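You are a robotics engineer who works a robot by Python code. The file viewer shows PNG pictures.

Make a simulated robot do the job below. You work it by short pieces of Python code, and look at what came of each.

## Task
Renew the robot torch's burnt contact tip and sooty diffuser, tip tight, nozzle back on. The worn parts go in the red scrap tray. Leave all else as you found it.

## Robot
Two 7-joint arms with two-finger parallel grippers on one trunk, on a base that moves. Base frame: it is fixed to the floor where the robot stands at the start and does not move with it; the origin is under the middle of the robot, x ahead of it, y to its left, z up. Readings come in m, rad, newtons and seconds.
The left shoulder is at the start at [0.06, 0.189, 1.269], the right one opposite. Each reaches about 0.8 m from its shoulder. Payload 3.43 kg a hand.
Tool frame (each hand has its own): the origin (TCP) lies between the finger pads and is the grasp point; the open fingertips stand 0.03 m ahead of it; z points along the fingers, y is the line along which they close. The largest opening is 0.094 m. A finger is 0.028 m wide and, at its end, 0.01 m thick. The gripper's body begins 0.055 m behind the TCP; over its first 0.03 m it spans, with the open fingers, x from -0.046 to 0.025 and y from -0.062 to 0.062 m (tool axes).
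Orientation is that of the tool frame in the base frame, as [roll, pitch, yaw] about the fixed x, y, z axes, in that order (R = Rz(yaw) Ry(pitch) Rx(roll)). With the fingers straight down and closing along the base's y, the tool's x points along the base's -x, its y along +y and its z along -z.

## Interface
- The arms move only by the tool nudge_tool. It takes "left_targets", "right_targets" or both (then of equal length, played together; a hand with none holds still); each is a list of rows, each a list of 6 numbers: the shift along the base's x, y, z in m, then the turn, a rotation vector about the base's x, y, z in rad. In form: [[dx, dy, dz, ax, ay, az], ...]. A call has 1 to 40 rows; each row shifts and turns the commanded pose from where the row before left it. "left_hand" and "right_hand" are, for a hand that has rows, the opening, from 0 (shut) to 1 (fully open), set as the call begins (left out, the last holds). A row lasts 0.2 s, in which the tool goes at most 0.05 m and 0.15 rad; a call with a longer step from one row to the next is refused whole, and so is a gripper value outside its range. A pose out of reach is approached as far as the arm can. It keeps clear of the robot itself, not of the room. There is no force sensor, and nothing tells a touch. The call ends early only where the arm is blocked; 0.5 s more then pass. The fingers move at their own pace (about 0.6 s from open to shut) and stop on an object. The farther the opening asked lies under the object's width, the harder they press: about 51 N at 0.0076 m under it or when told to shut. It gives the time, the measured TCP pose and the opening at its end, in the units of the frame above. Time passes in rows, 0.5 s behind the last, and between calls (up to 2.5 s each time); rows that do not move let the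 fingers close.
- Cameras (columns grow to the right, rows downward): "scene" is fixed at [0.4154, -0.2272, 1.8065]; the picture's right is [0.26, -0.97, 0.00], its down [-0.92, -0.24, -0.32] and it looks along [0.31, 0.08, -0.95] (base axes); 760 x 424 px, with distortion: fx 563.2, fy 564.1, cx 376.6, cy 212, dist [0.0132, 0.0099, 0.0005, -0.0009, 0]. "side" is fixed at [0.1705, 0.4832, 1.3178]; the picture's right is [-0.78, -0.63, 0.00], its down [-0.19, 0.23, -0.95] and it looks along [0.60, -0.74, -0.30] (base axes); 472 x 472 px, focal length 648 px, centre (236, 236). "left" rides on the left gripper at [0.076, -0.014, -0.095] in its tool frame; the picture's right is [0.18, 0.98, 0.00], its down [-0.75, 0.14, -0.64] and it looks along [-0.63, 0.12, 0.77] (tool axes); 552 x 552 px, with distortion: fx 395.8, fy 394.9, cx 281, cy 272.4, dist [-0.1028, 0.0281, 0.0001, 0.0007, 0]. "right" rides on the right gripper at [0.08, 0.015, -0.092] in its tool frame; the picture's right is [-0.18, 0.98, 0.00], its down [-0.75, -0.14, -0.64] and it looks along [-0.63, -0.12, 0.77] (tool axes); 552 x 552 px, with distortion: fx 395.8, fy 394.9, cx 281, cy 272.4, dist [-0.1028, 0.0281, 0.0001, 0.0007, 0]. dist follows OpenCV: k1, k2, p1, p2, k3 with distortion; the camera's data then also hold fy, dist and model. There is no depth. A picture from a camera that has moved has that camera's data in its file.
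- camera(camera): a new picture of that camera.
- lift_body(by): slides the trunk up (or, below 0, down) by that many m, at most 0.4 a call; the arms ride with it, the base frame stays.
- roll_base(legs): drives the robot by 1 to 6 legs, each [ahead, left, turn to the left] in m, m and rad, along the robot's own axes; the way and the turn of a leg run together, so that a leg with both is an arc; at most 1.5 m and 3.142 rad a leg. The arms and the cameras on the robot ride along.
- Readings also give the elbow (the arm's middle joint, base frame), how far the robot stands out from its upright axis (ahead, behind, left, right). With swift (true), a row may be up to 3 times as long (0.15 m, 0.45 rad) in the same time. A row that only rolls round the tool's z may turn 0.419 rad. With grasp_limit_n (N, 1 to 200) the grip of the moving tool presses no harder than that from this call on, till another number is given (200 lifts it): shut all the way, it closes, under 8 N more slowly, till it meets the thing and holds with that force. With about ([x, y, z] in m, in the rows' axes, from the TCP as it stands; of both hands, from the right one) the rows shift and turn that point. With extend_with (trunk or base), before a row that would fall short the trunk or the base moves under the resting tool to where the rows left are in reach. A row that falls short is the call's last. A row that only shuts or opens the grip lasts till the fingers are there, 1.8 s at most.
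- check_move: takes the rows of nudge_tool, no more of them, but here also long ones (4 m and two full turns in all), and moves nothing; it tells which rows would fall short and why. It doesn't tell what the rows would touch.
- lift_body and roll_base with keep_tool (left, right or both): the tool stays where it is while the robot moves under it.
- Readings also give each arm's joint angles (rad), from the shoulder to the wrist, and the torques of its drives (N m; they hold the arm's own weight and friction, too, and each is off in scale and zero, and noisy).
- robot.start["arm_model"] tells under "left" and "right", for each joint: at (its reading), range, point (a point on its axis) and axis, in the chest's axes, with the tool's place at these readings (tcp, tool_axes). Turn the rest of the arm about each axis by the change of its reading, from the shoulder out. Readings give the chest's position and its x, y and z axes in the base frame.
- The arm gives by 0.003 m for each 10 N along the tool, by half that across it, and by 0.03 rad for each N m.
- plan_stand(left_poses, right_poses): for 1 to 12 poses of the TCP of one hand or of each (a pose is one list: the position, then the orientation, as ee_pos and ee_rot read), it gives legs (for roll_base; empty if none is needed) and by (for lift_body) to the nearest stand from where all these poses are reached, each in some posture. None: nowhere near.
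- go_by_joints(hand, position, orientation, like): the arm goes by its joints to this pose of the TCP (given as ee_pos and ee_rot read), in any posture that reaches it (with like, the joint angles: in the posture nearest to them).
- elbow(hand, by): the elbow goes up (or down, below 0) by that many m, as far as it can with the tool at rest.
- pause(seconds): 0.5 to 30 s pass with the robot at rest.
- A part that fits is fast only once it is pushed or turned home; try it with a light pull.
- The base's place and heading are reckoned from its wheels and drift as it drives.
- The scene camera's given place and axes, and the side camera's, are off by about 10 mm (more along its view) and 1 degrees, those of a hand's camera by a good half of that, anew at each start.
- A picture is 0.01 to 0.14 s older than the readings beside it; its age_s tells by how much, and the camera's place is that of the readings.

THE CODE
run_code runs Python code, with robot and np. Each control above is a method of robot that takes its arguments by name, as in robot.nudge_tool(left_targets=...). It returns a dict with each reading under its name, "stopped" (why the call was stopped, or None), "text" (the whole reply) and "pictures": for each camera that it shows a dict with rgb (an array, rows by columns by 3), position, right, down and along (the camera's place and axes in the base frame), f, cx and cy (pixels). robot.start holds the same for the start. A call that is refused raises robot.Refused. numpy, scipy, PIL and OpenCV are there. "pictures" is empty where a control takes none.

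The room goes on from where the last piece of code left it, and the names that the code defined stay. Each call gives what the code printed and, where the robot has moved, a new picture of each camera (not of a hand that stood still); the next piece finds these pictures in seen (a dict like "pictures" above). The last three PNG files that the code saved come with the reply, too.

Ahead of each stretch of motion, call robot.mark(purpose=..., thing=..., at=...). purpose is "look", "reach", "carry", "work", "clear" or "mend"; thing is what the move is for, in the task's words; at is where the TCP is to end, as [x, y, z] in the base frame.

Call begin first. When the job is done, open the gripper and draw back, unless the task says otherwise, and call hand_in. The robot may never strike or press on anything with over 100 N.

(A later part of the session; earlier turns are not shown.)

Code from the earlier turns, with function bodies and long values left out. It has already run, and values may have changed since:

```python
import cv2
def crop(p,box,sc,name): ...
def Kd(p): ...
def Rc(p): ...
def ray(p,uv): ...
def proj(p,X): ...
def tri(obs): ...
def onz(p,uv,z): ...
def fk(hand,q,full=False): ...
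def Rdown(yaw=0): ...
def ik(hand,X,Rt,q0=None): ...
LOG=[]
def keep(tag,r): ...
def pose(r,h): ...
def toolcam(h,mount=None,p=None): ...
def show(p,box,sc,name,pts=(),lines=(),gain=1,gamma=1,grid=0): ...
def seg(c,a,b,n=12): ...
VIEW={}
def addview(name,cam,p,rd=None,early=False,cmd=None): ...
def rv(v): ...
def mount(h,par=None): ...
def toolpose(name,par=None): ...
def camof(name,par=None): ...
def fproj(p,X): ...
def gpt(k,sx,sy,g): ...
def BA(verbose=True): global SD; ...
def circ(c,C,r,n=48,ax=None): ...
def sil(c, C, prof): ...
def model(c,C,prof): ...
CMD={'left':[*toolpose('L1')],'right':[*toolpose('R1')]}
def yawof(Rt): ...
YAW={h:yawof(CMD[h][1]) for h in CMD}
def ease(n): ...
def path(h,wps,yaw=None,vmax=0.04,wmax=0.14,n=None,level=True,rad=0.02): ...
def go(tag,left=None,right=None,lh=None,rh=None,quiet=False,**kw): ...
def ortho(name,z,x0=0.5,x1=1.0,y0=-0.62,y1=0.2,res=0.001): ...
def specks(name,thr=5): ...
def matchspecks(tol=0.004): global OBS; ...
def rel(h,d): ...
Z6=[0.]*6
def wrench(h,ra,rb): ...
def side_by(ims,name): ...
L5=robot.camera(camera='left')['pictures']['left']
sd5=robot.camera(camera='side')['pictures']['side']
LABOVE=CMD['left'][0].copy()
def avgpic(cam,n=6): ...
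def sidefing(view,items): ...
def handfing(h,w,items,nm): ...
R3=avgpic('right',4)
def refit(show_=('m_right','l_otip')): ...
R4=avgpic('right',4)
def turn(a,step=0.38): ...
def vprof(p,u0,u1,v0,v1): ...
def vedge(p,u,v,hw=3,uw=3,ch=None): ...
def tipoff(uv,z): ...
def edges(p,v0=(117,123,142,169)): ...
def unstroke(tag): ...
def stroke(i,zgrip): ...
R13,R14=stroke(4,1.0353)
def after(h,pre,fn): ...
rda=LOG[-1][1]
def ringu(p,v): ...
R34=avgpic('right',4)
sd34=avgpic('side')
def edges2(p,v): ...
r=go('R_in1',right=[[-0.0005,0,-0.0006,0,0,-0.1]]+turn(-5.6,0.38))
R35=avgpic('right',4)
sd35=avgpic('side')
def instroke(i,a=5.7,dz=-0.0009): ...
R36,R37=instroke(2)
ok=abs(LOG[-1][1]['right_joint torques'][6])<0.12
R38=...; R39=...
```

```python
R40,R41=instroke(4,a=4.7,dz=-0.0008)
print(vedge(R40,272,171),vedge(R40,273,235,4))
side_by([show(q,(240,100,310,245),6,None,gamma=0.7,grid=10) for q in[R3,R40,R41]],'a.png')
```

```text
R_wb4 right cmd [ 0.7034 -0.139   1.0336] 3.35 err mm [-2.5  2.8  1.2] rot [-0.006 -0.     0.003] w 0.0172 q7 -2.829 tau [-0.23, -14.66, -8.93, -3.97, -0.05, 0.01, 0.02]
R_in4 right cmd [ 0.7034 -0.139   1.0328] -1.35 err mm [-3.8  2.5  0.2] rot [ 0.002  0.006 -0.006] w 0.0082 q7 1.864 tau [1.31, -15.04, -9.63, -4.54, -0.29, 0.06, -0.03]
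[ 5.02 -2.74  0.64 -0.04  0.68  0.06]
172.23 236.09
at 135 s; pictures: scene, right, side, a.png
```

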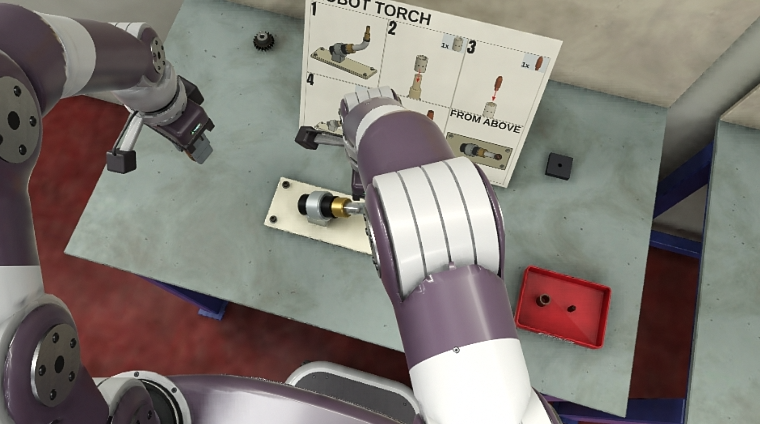

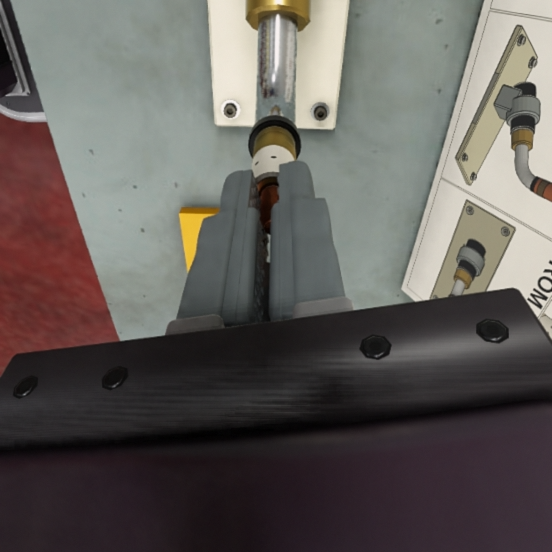

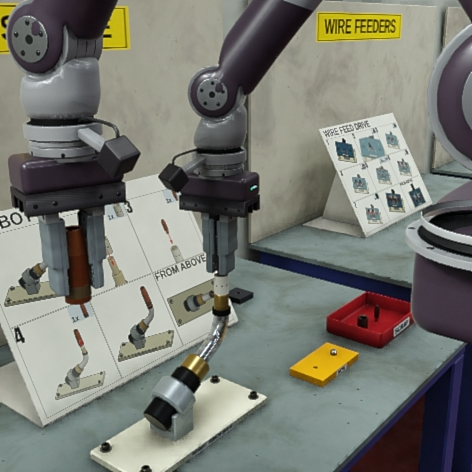

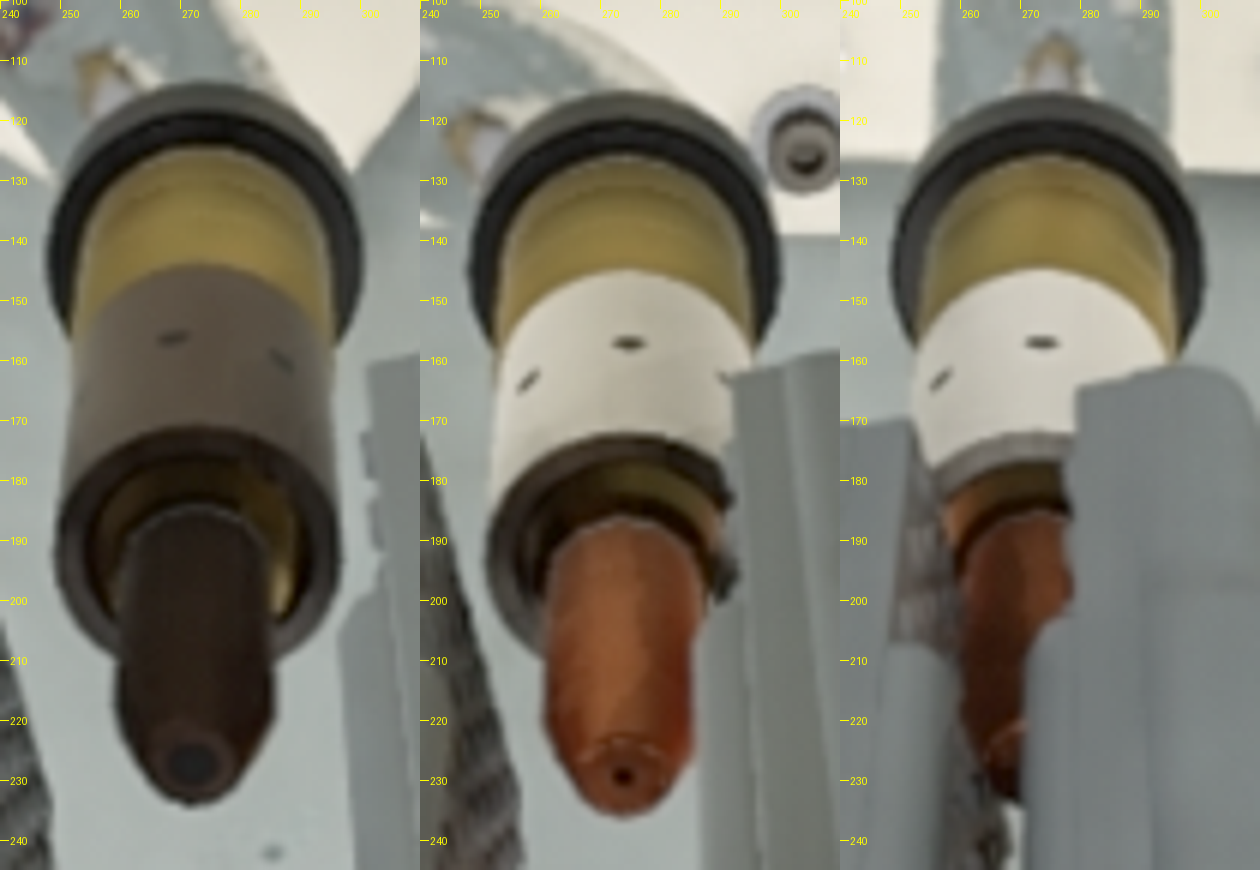

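```python
rdx=LOG[-1][1]
r=go('R_in4b',right=turn(-1.0,0.25));print(wrench('right',rdx,r))
R42=avgpic('right',3)
side_by([show(q,(240,150,310,245),8,None,gamma=0.7,grid=10) for q in[R4,R41,R42]],'a.png')
```

```text
R_in4b right cmd [ 0.7034 -0.139   1.0328] -2.35 err mm [-3.4  1.8  0.4] rot [ 0.004  0.005 -0.001] w 0.0082 q7 2.862 tau [0.48, -15.79, -9.34, -4.33, -0.21, -0.26, -0.02]
[-2.39  0.62 -0.06  0.13 -0.68 -0.01]
at 136 s; pictures: scene, right, side, a.png
```

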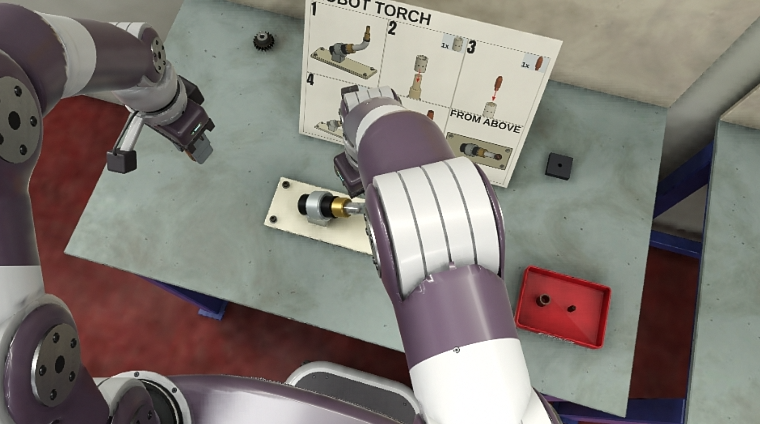

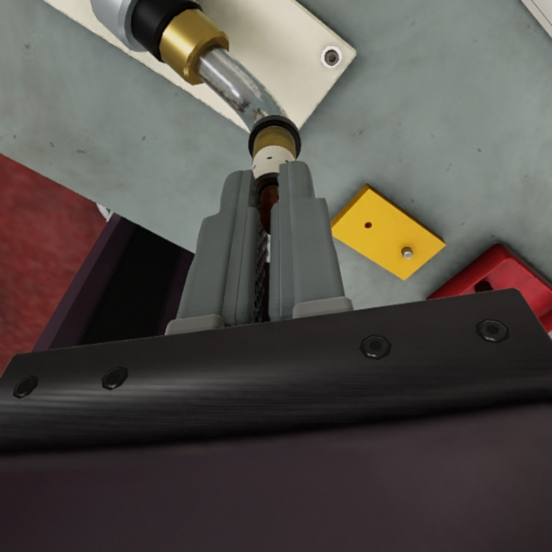

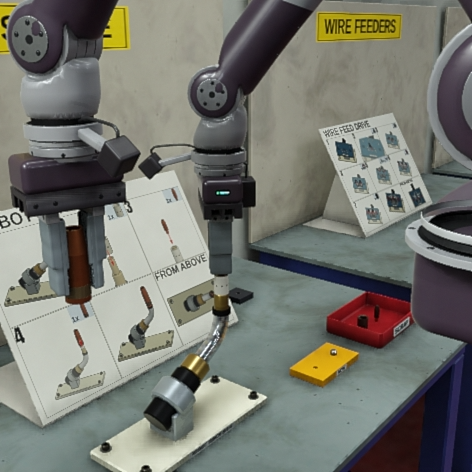

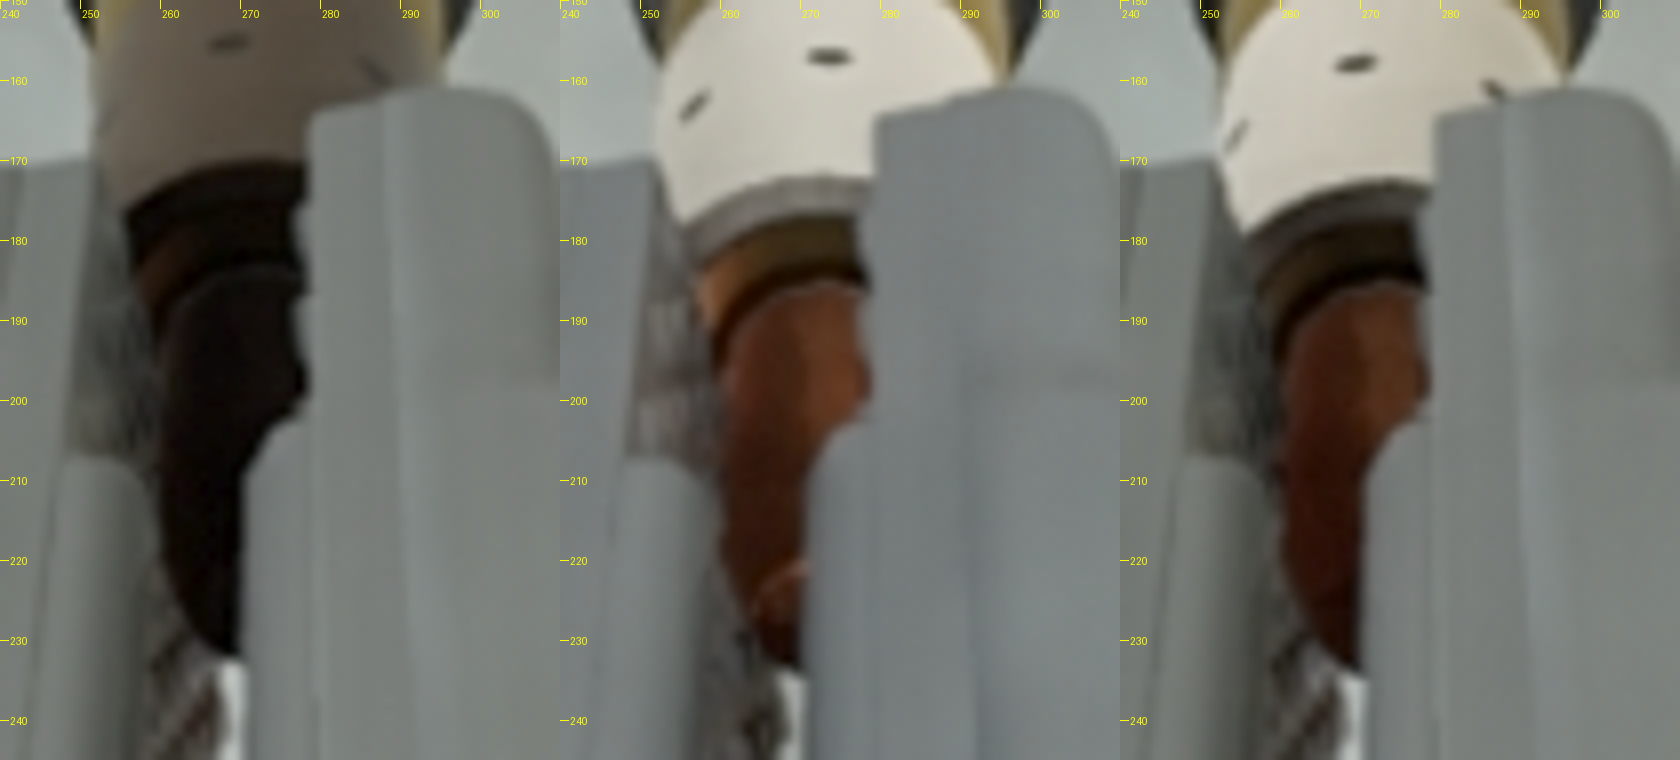

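```python
go('R_wb5',right=[Z6]+turn(2.6-YAW['right'],0.41),rh=0.18)
R43=avgpic('right',5);print(vedge(R43,272,172),vedge(R43,273,235,4))
go('R_ig5',right=[Z6],rh=0.0);rdg=LOG[-1][1]
ims=[R43,avgpic('right',3)]
for k in range(5):
    r=go('R_ti%d'%k,right=turn(-0.6,0.2));ims.append(avgpic('right',3));print(vedge(ims[-1],272,173),vedge(ims[-1],272,185))
    if abs(r['right_joint torques'][6])>0.11: break
side_by([show(q,(250,150,295,245),6,None,gamma=0.7,grid=10) for q in ims],'a.png')
```

```text
R_wb5 right cmd [ 0.7034 -0.139   1.0328] 2.6 err mm [-2.9  1.9  0.5] rot [-0.001 -0.002  0.004] w 0.0174 q7 -2.08 tau [-0.03, -15.06, -8.71, -3.96, -0.06, 0.02, 0.0]
170.91 233.58
R_ig5 right cmd [ 0.7034 -0.139   1.0328] 2.6 err mm [-2.4  2.1  0.7] rot [-0.001 -0.002  0.004] w 0.0081 q7 -2.08 tau [-0.42, -14.73, -9.06, -4.19, 0.01, -0.03, 0.03]
R_ti0 right cmd [ 0.7034 -0.139   1.0328] 2.0 err mm [-2.6  1.9  0.6] rot [-0.003 -0.001  0.004] w 0.0081 q7 -1.482 tau [-0.85, -15.41, -9.36, -4.59, 0.26, -0.49, -0.01]
171.31 184.72
R_ti1 right cmd [ 0.7034 -0.139   1.0328] 1.4 err mm [-2.9  2.   0.5] rot [-0.007  0.003  0.003] w 0.0081 q7 -0.881 tau [-0.62, -15.65, -10.4, -5.7, 0.06, -0.59, 0.05]
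173.09 185.0
R_ti2 right cmd [ 0.7034 -0.139   1.0328] 0.8 err mm [-3.   2.1  0.6] rot [-0.007  0.007 -0.005] w 0.0081 q7 -0.278 tau [-0.57, -15.16, -10.46, -5.71, 0.16, -0.68, 0.01]
174.55 185.0
R_ti3 right cmd [ 0.7034 -0.139   1.0328] 0.2 err mm [-2.5  2.4  0.5] rot [-0.001  0.004  0.004] w 0.0083 q7 0.314 tau [-0.99, -15.12, -9.4, -4.8, 0.54, -0.22, 0.07]
174.0 183.4
R_ti4 right cmd [ 0.7034 -0.139   1.0328] -0.4 err mm [-2.6  2.2  0.5] rot [-0.     0.003  0.002] w 0.0083 q7 0.915 tau [0.02, -14.67, -9.53, -4.72, 0.06, -0.07, 0.11]
173.39 183.37
at 147 s; pictures: scene, right, side, a.png
```

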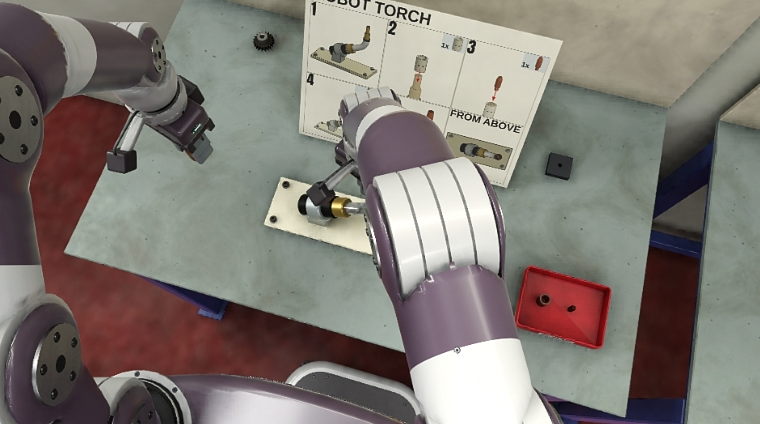

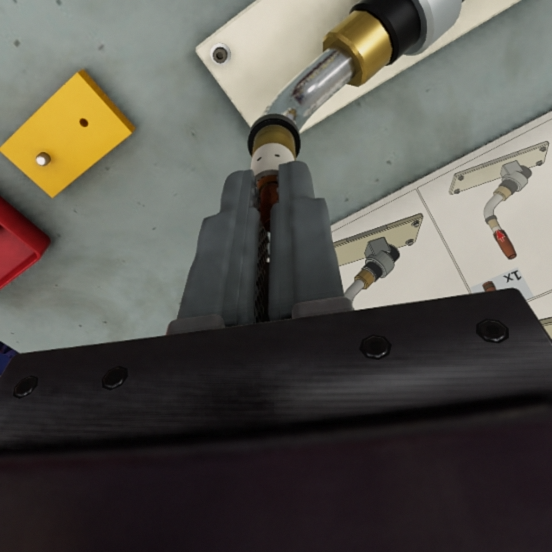

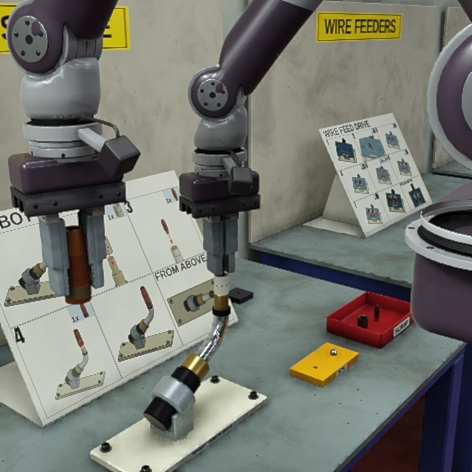

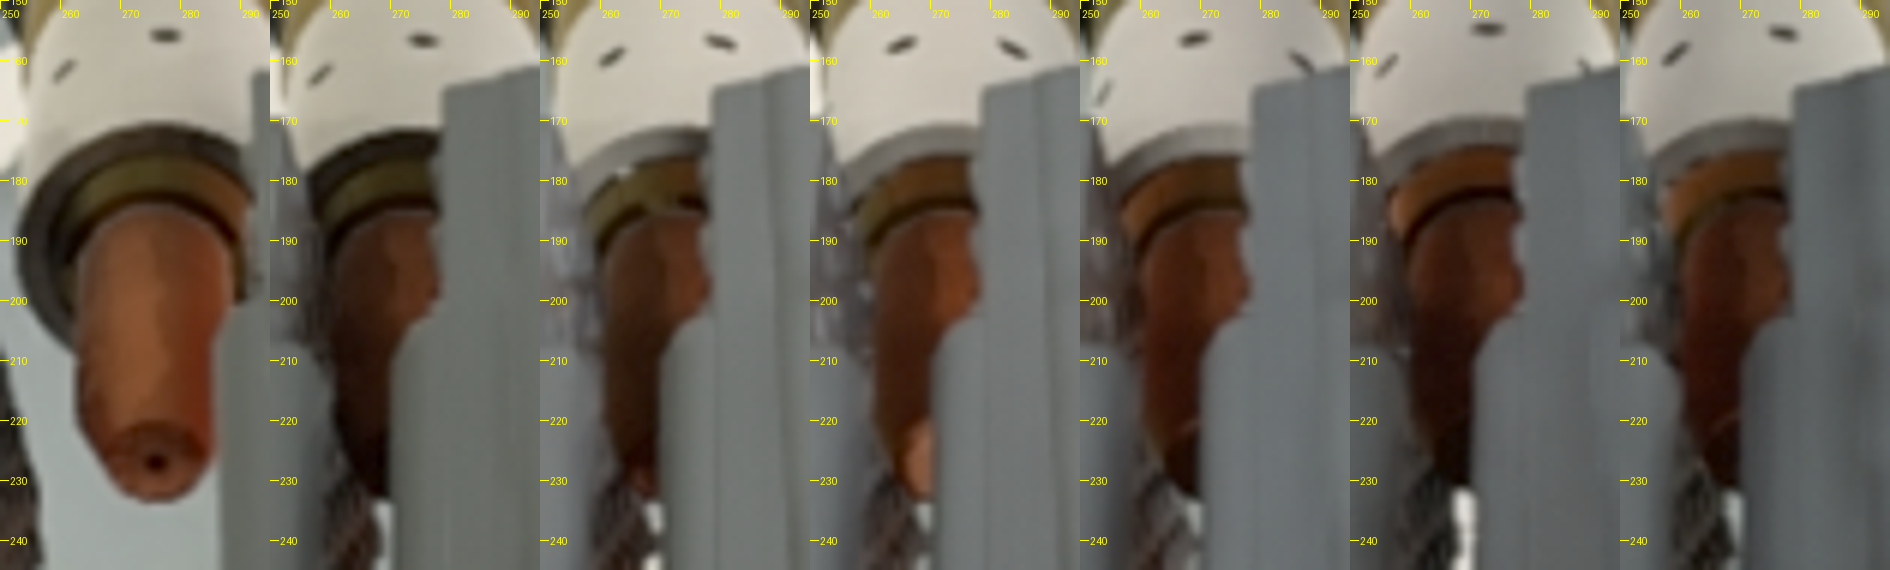

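```python
ims2=[ims[-1]]
for k in range(2):
    r=go('R_tj%d'%k,right=turn(-0.35,0.13));ims2.append(avgpic('right',3))
side_by([show(q,(250,150,295,245),8,None,gamma=0.6,grid=10) for q in ims2],'a.png')
print([ (t,rd['right_joint torques'][6]) for t,rd in LOG[-24:]])
```

```text
R_tj0 right cmd [ 0.7034 -0.139   1.0328] -0.75 err mm [-2.1  1.5  0.5] rot [-0.001  0.001 -0.001] w 0.0084 q7 1.265 tau [-0.74, -15.92, -9.35, -4.45, 0.39, -0.29, 0.07]
R_tj1 right cmd [ 0.7034 -0.139   1.0328] -1.1 err mm [-2.4  1.8  0.5] rot [ 0.    -0.003  0.   ] w 0.0081 q7 1.618 tau [-1.1, -14.95, -9.83, -5.01, 0.13, -0.18, 0.08]
[('R_nt2', 0.0), ('R_t1', 0.02), ('R_t2', -0.03), ('R_t3', -0.06), ('R_in1', 0.01), ('R_wb2', 0.03), ('R_ig2', 0.0), ('R_in2', -0.04), ('R_wb3', -0.02), ('R_ig3', -0.02), ('R_in3', -0.03), ('R_wb4', 0.02), ('R_ig4', 0.03), ('R_in4', -0.03), ('R_in4b', -0.02), ('R_wb5', 0.0), ('R_ig5', 0.03), ('R_ti0', -0.01), ('R_ti1', 0.05), ('R_ti2', 0.01), ('R_ti3', 0.07), ('R_ti4', 0.11), ('R_tj0', 0.07), ('R_tj1', 0.08)]
at 150 s; pictures: scene, right, side, a.png
```

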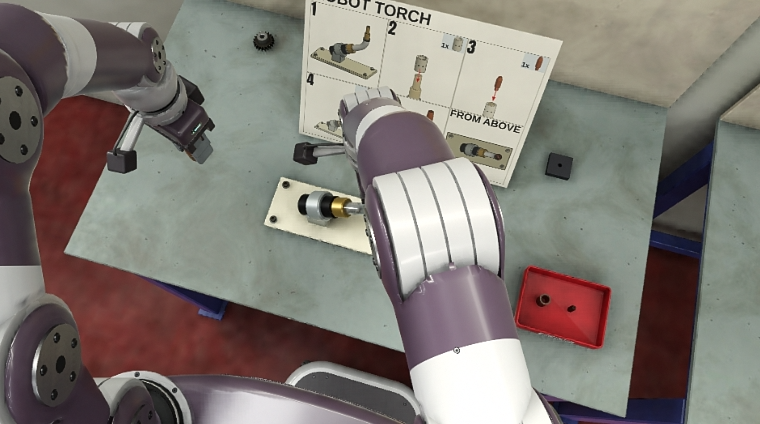

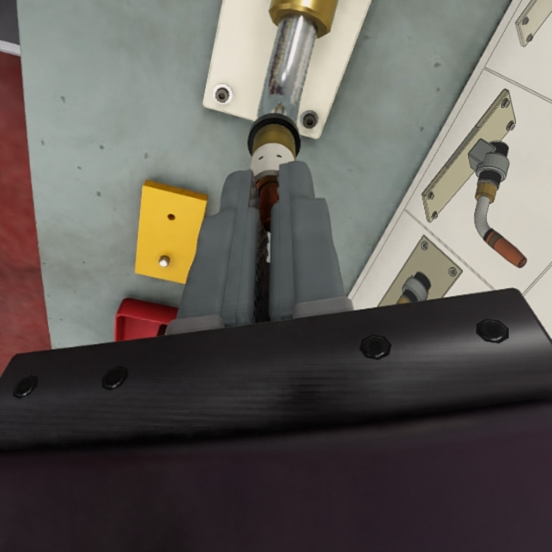

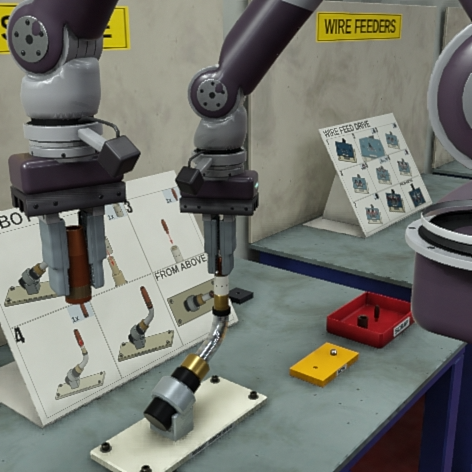

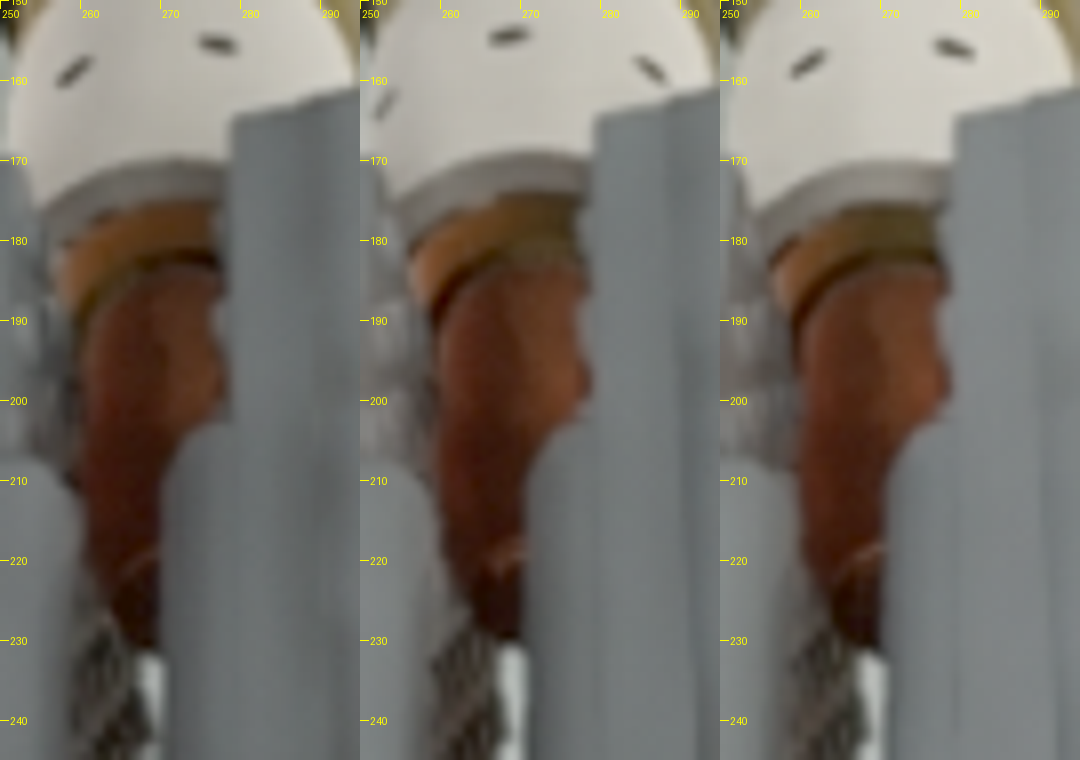

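```python
r=go('R_tk',right=turn(-1.1,0.2));p=avgpic('right',3)
rr=robot.camera(camera='side');print(rr.get('right_joint torques'))
side_by([show(q,(250,105,295,245),7,None,gamma=0.6,grid=10) for q in [R4,R42,ims2[-1],p]],'a.png');R44=p
```

```text
R_tk right cmd [ 0.7034 -0.139   1.0328] -2.2 err mm [-2.4  1.9  1.2] rot [-0.004  0.002  0.   ] w 0.008 q7 2.716 tau [0.47, -14.92, -9.48, -4.56, -0.09, -0.23, 0.0]
None
at 151 s; pictures: scene, right, side, a.png
```

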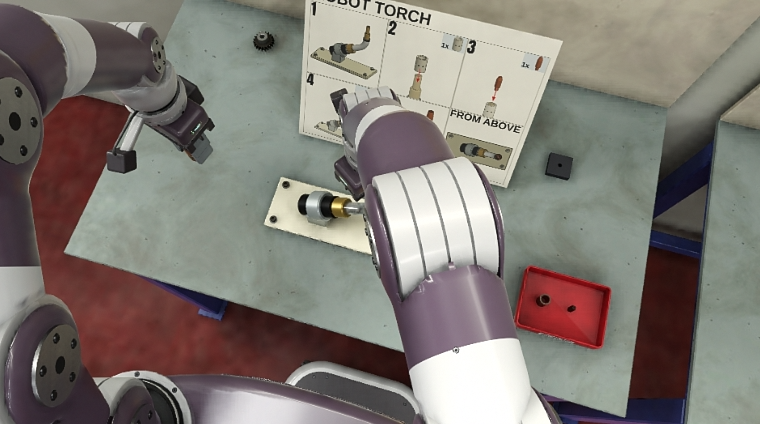

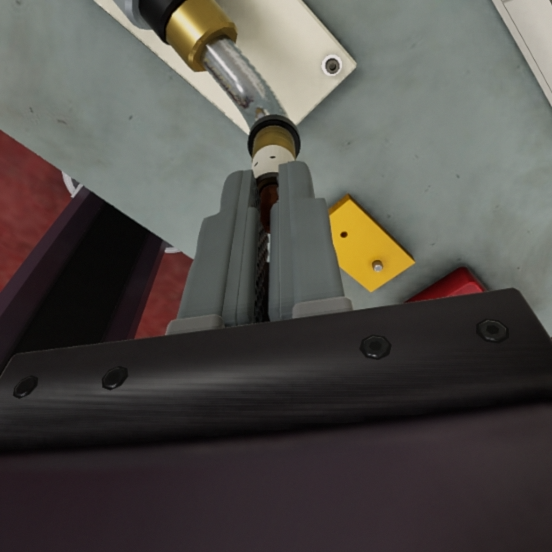

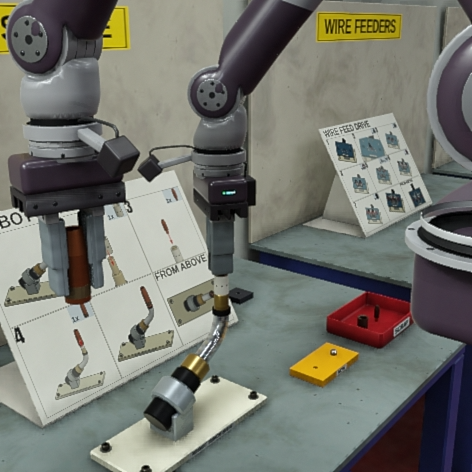

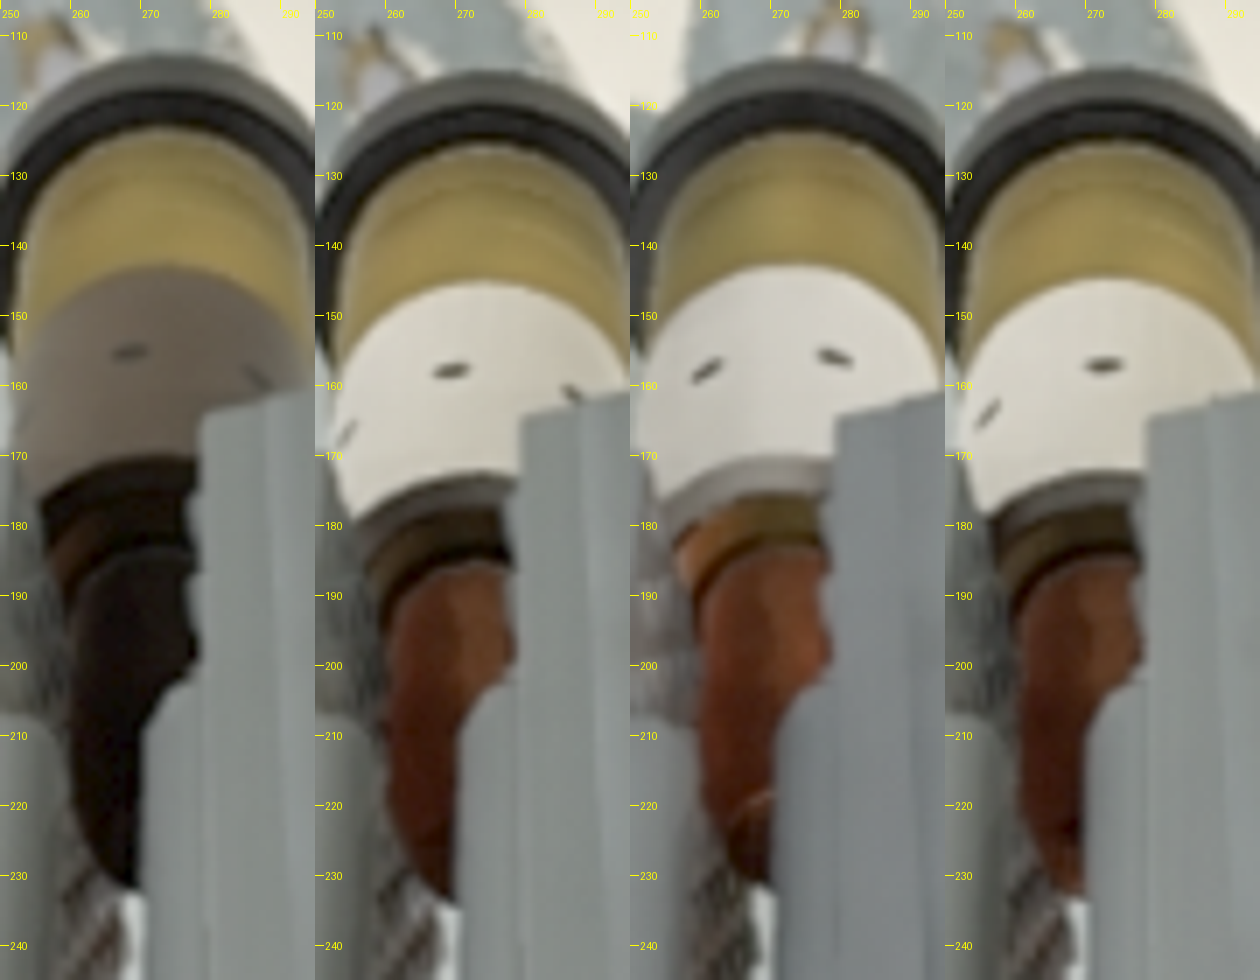

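```python
def vshift(pa,pb,box):
    u0,v0,u1,v1=box
    def f(d):
        M=np.float32([[1,0,d[0]],[0,1,d[1]]])
        b=cv2.warpAffine(pb['rgb'].astype(np.float32),M,(552,552),flags=cv2.INTER_CUBIC|cv2.WARP_INVERSE_MAP)[v0:v1,u0:u1].mean(2).ravel()
        a=pa['rgb'][v0:v1,u0:u1].astype(float).mean(2).ravel();return 1-np.corrcoef(a,b)[0,1]
    g=[(f([du,dv]),du,dv) for du in np.arange(-1.5,1.6,.25) for dv in np.arange(-3,3.1,.25)];_,du,dv=min(g)
    g=[(f([du+a,dv+b]),du+a,dv+b) for a in np.arange(-.25,.26,.0625) for b in np.arange(-.25,.26,.03125)]
    return np.round(min(g),3)
for n,pb in(('R44',R44),('R39 (0.9 mm higher)',R39),('R37 (1.8 higher)',R37)):
    print(n,'ring',vshift(R42,pb,(262,116,286,130)),'dif bottom',vshift(R42,pb,(262,140,286,150)),'dif top',vshift(R42,pb,(260,167,277,177)),'shoulder',vshift(R42,pb,(264,183,276,190)),'top',vshift(R42,pb,(266,230,270,238)))
```

```text
R44 ring [ 0.025 -0.375 -0.438] dif bottom [ 0.005 -0.438 -0.469] dif top [ 0.002 -0.562 -0.25 ] shoulder [ 0.037  0.25  -0.688] top [ 0.027  0.    -0.75 ]
R39 (0.9 mm higher) ring [ 0.008 -0.125 -1.   ] dif bottom [ 0.003 -0.188 -1.156] dif top [ 0.003 -0.25  -1.281] shoulder [ 0.018  0.125 -0.062] top [ 0.006 -0.062  0.219]
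R37 (1.8 higher) ring [ 0.028 -0.625 -2.25 ] dif bottom [ 0.005 -0.5   -2.75 ] dif top [ 0.007 -0.25  -3.125] shoulder [ 0.047 -0.812 -0.469] top [ 0.001  0.    -0.125]
at 151 s; pictures: none, as the robot has not moved
```

```python
rdx=LOG[-1][1]
r=go('R_try',right=[[0,0,0.002,0,0,0]]*2);print(wrench('right',rdx,r));p=avgpic('right',3)
print('dif top',vshift(R44,p,(260,167,277,177)),'shoulder',vshift(R44,p,(264,183,276,190)))
```

```text
R_try right cmd [ 0.7034 -0.139   1.0368] -2.2 err mm [-2.4  2.  -2.7] rot [-0.004  0.003 -0.001] w 0.008 q7 2.719 tau [0.48, -20.18, -12.44, -6.19, -0.32, -0.01, -0.06]
[-1.86 -1.38 11.3  -0.07 -0.32  0.06]
dif top [ 0.001  0.    -0.062] shoulder [ 0.013  0.188 -0.188]
at 152 s; pictures: scene, side
```

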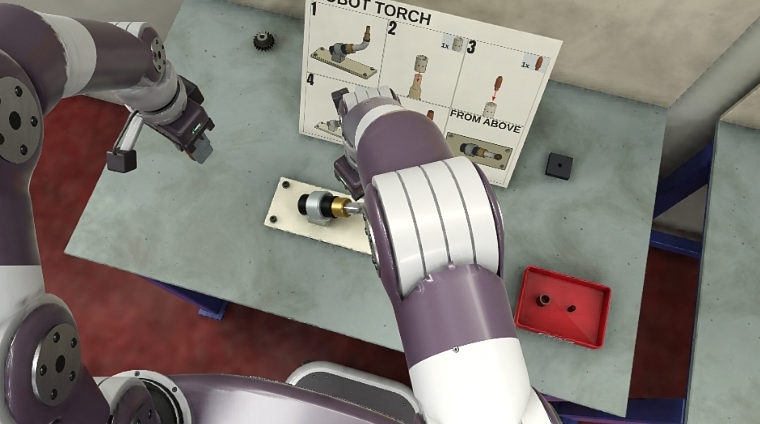

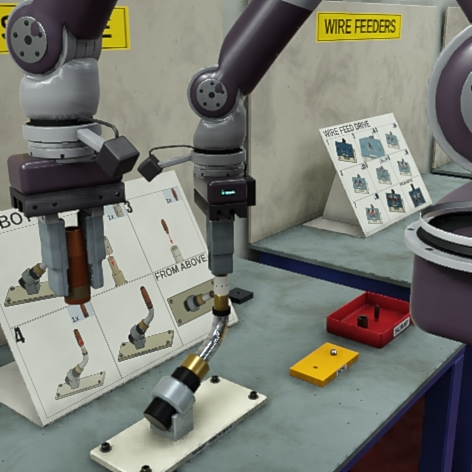

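```python
robot.mark(purpose='clear',thing='new contact tip',at=[0.62,-0.45,1.14])
go('R_rel4',right=[Z6],rh=0.6)
R45=avgpic('right',4)
robot.mark(purpose='carry',thing='nozzle',at=[0.7005,-0.1363,0.992])
rrows=path('right',[rel('right',[0,0,0.06]),[0.62,-0.45,1.14]],yaw=-0.8,level=False,rad=0.03,vmax=0.04)
lrows=[Z6]*4+path('left',[[0.7034,-0.1378,1.10],LABOVE],level=False,rad=0.02,vmax=0.034)
n=max(len(rrows),len(lrows));rrows+=[Z6]*(n-len(rrows));lrows+=[Z6]*(n-len(lrows))
print(np.c_[CMD['right'][0]+np.cumsum(np.array(rrows)[:,:3],0),CMD['left'][0]+np.cumsum(np.array(lrows)[:,:3],0)])
print(robot.check_move(left_targets=lrows,right_targets=rrows)['text'])
r=go('swap',left=lrows,right=rrows,rh=1.0)
L7=avgpic('left',4);sdL7=avgpic('side');addview('L7','left',L7,LOG[-1][1])
side_by([show(q,(235,70,325,200),7,None,gamma=0.7,grid=10) for q in(L5,L7)],'a.png')
side_by([show(q,(195,225,250,330),10,None,gamma=0.8,grid=10) for q in(sd5,sdL7)],'b.png')
side_by([show(q,(240,105,310,245),7,None,gamma=0.7,grid=10) for q in(R3,R45)],'c.png')
```

```text
R_rel4 right cmd [ 0.7034 -0.139   1.0368] -2.2 err mm [-2.   1.7  1.5] rot [-0.002  0.002 -0.004] w 0.0566 q7 2.717 tau [-0.19, -14.83, -8.9, -4.08, 0.0, 0.06, -0.03]
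[[ 0.7034 -0.139   1.0462  0.67    0.12    1.1   ]
 [ 0.7034 -0.139   1.0649  0.67    0.12    1.1   ]
 [ 0.7012 -0.147   1.091   0.67    0.12    1.1   ]
 [ 0.6922 -0.1806  1.1026  0.67    0.12    1.1   ]
 [ 0.6826 -0.2165  1.1076  0.6711  0.1116  1.1   ]
 [ 0.673  -0.2525  1.1126  0.6733  0.0948  1.1   ]
 [ 0.6633 -0.2884  1.1175  0.6765  0.0697  1.1   ]
 [ 0.6537 -0.3243  1.1225  0.6809  0.0361  1.1   ]
 [ 0.6441 -0.3602  1.1275  0.6852  0.0026  1.1   ]
 [ 0.6344 -0.3961  1.1325  0.6896 -0.031   1.1   ]
 [ 0.6272 -0.4231  1.1363  0.6939 -0.0645  1.1   ]
 [ 0.6224 -0.441   1.1388  0.6983 -0.0981  1.1   ]
 [ 0.62   -0.45    1.14    0.7015 -0.1232  1.0998]
 [ 0.62   -0.45    1.14    0.7034 -0.1376  1.0934]
 [ 0.62   -0.45    1.14    0.7034 -0.1378  1.085 ]]
every row is in reach
swap left cmd [ 0.7034 -0.1378  1.085 ] -0.3 err mm [-3.7  0.6  0.2] rot [ 0.002 -0.004 -0.005] w 0.025 q7 0.07 tau [-0.98, -16.7, -8.36, -3.72, -0.06, 0.01, 0.02]
swap right cmd [ 0.62 -0.45  1.14] -0.8 err mm [-4.1  0.9  1.1] rot [-0.002 -0.001 -0.001] w 0.0942 q7 0.532 tau [-0.26, -8.87, -7.35, -3.7, -0.01, -0.02, -0.03]
at 157 s; pictures: scene, right, left, side, a.png, b.png, c.png
```

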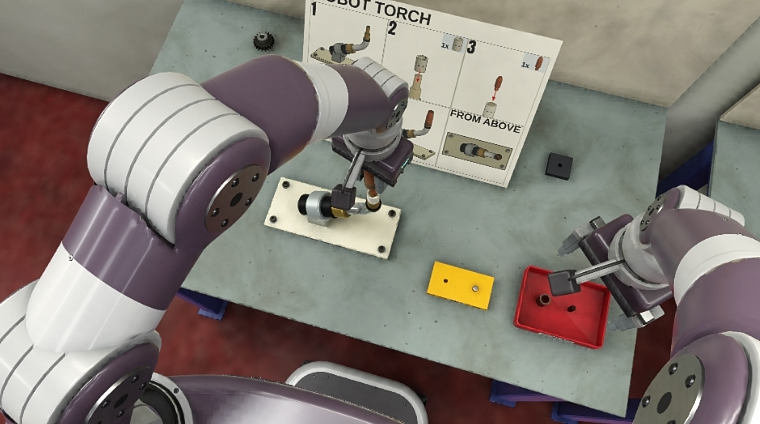

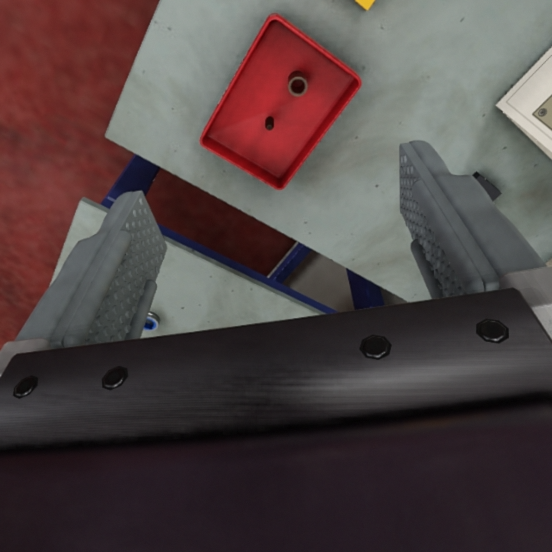

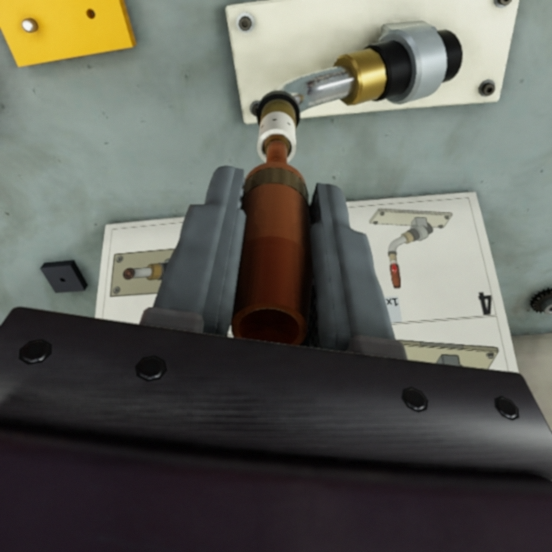

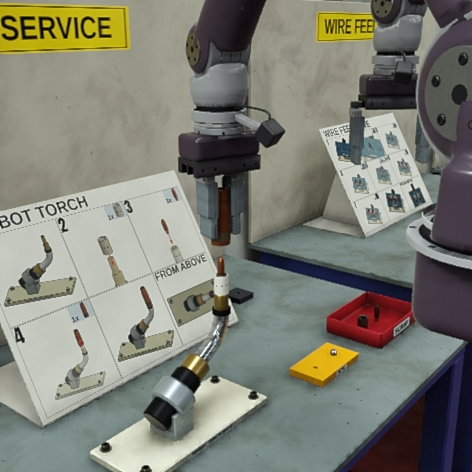

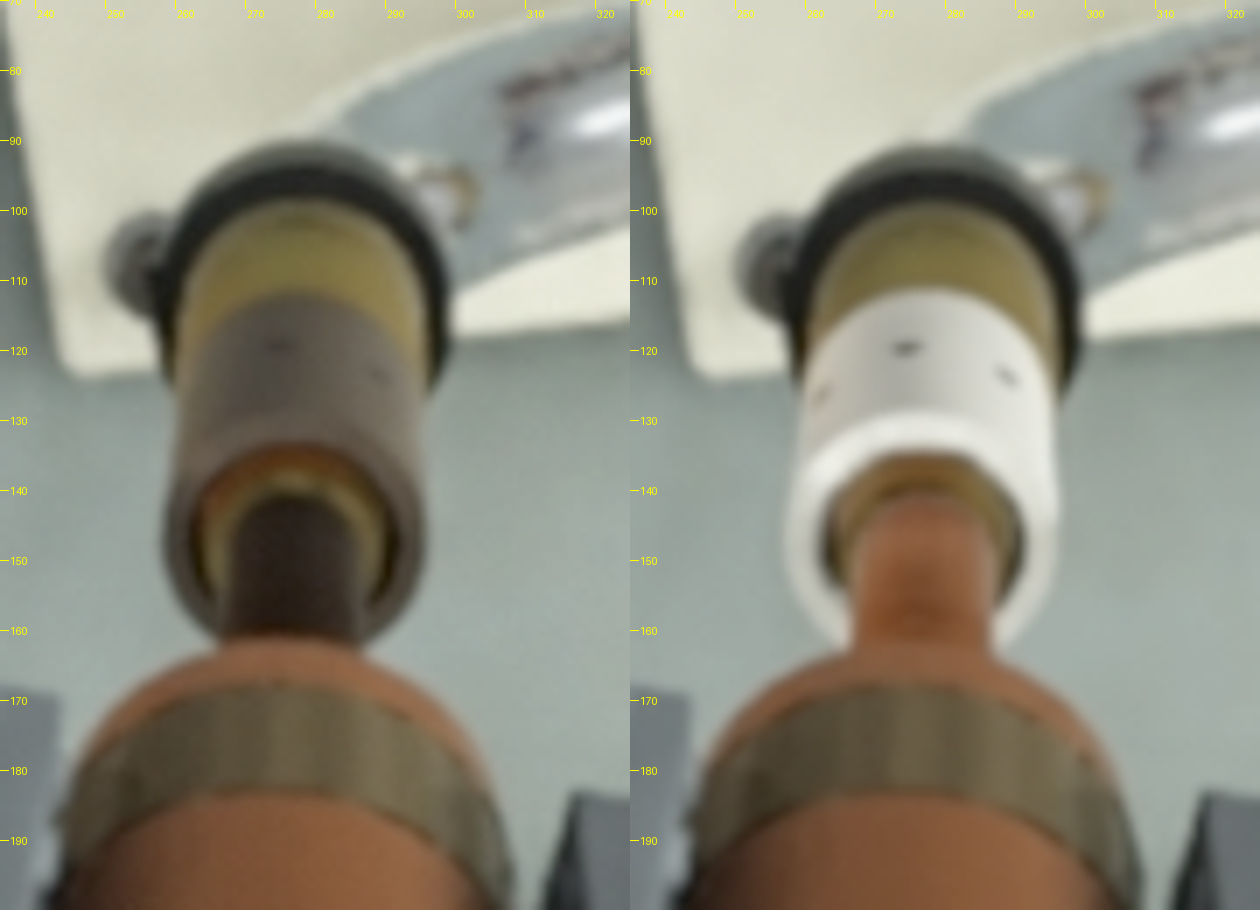

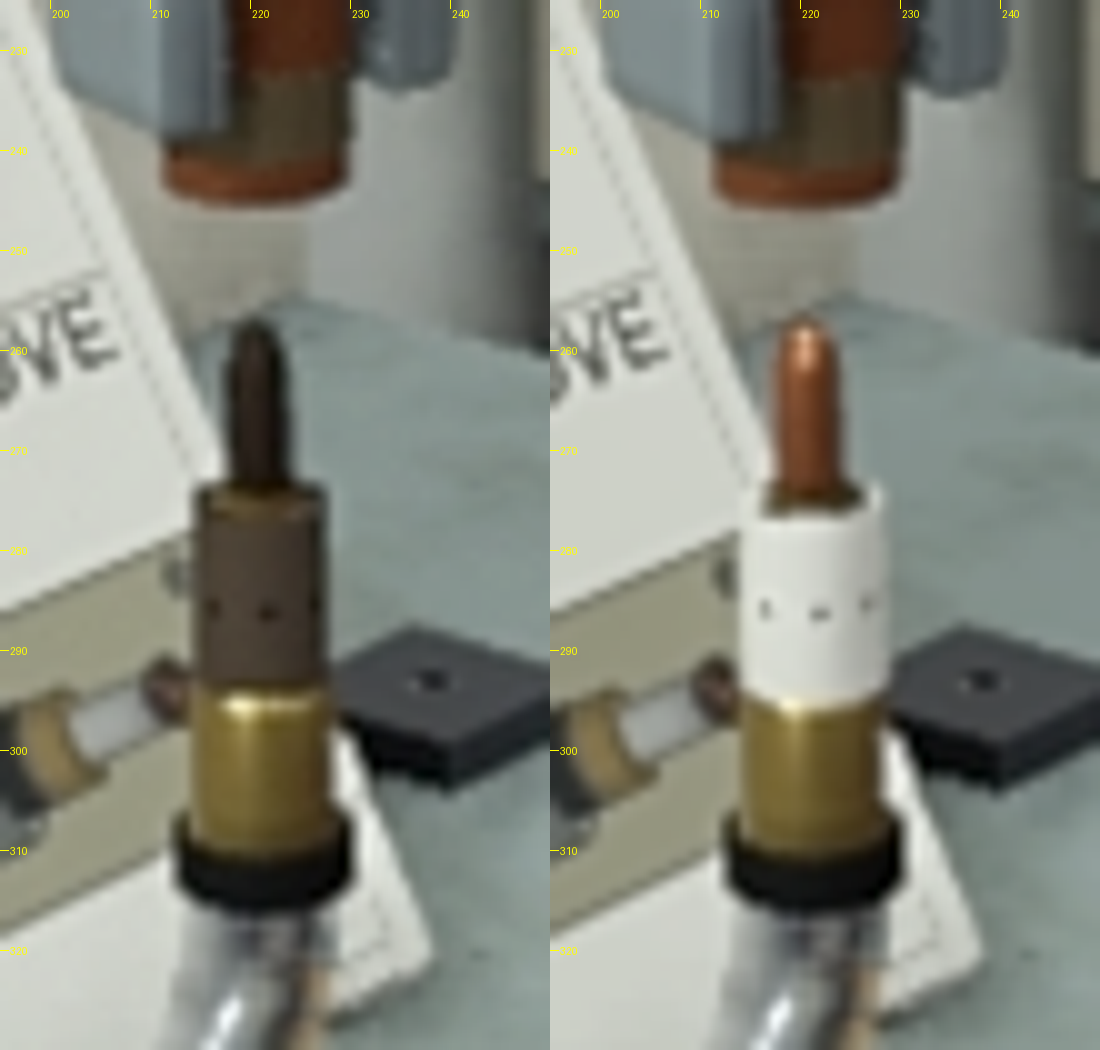

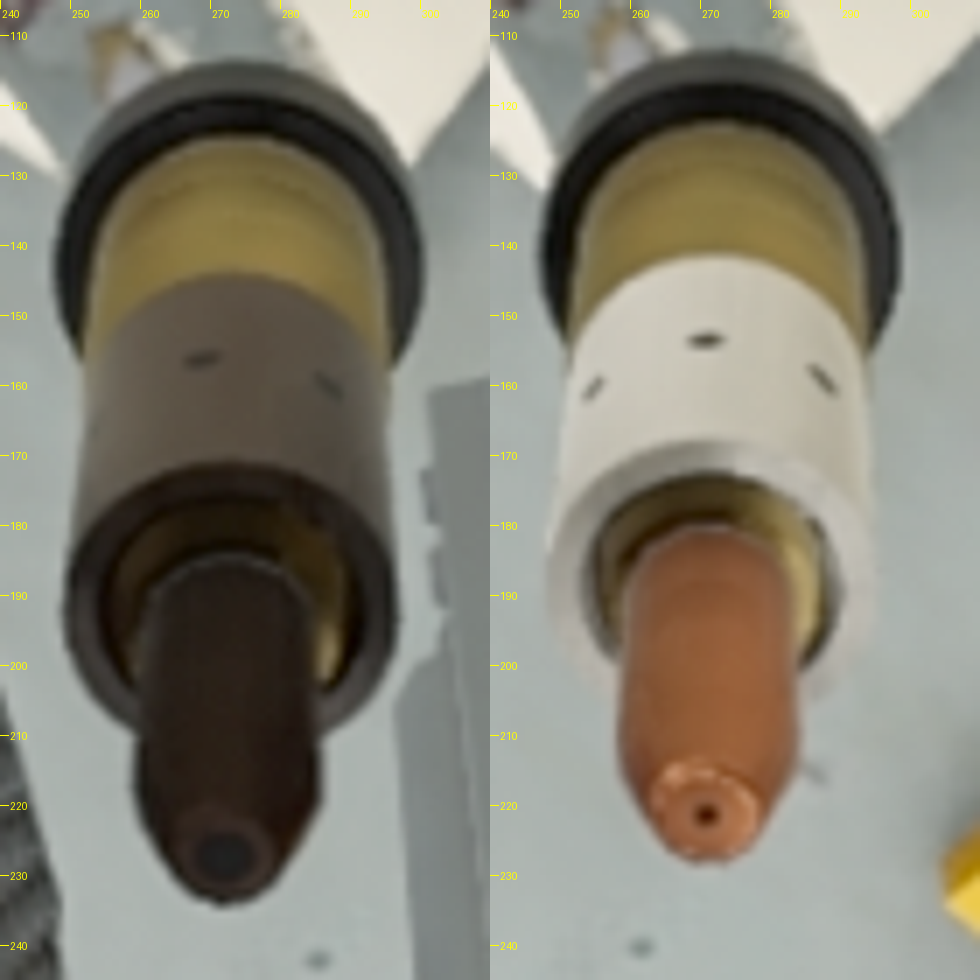

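```python
rda=LOG[-1][1]
rows=path('left',[rel('left',[0,0,-0.073])],level=False,vmax=0.012)
r=go('L_on1',left=rows);print(wrench('left',rda,r))
L8=avgpic('left',3);s=avgpic('side')
side_by([show(q,(235,110,325,200),6,None,gamma=0.7,grid=10) for q in(VIEW['L4']['pic'],L8)]+[show(s,(195,265,250,325),9,None,gamma=0.8)],'a.png')
```

```text
L_on1 left cmd [ 0.7034 -0.1378  1.012 ] -0.3 err mm [-2.7  0.4  0.6] rot [ 0.002 -0.004 -0.005] w 0.025 q7 0.07 tau [-0.74, -17.16, -8.1, -3.51, -0.01, -0.14, -0.05]
[-1.09  0.98  0.17 -0.42 -0.28 -0.07]
at 160 s; pictures: scene, left, side, a.png
```

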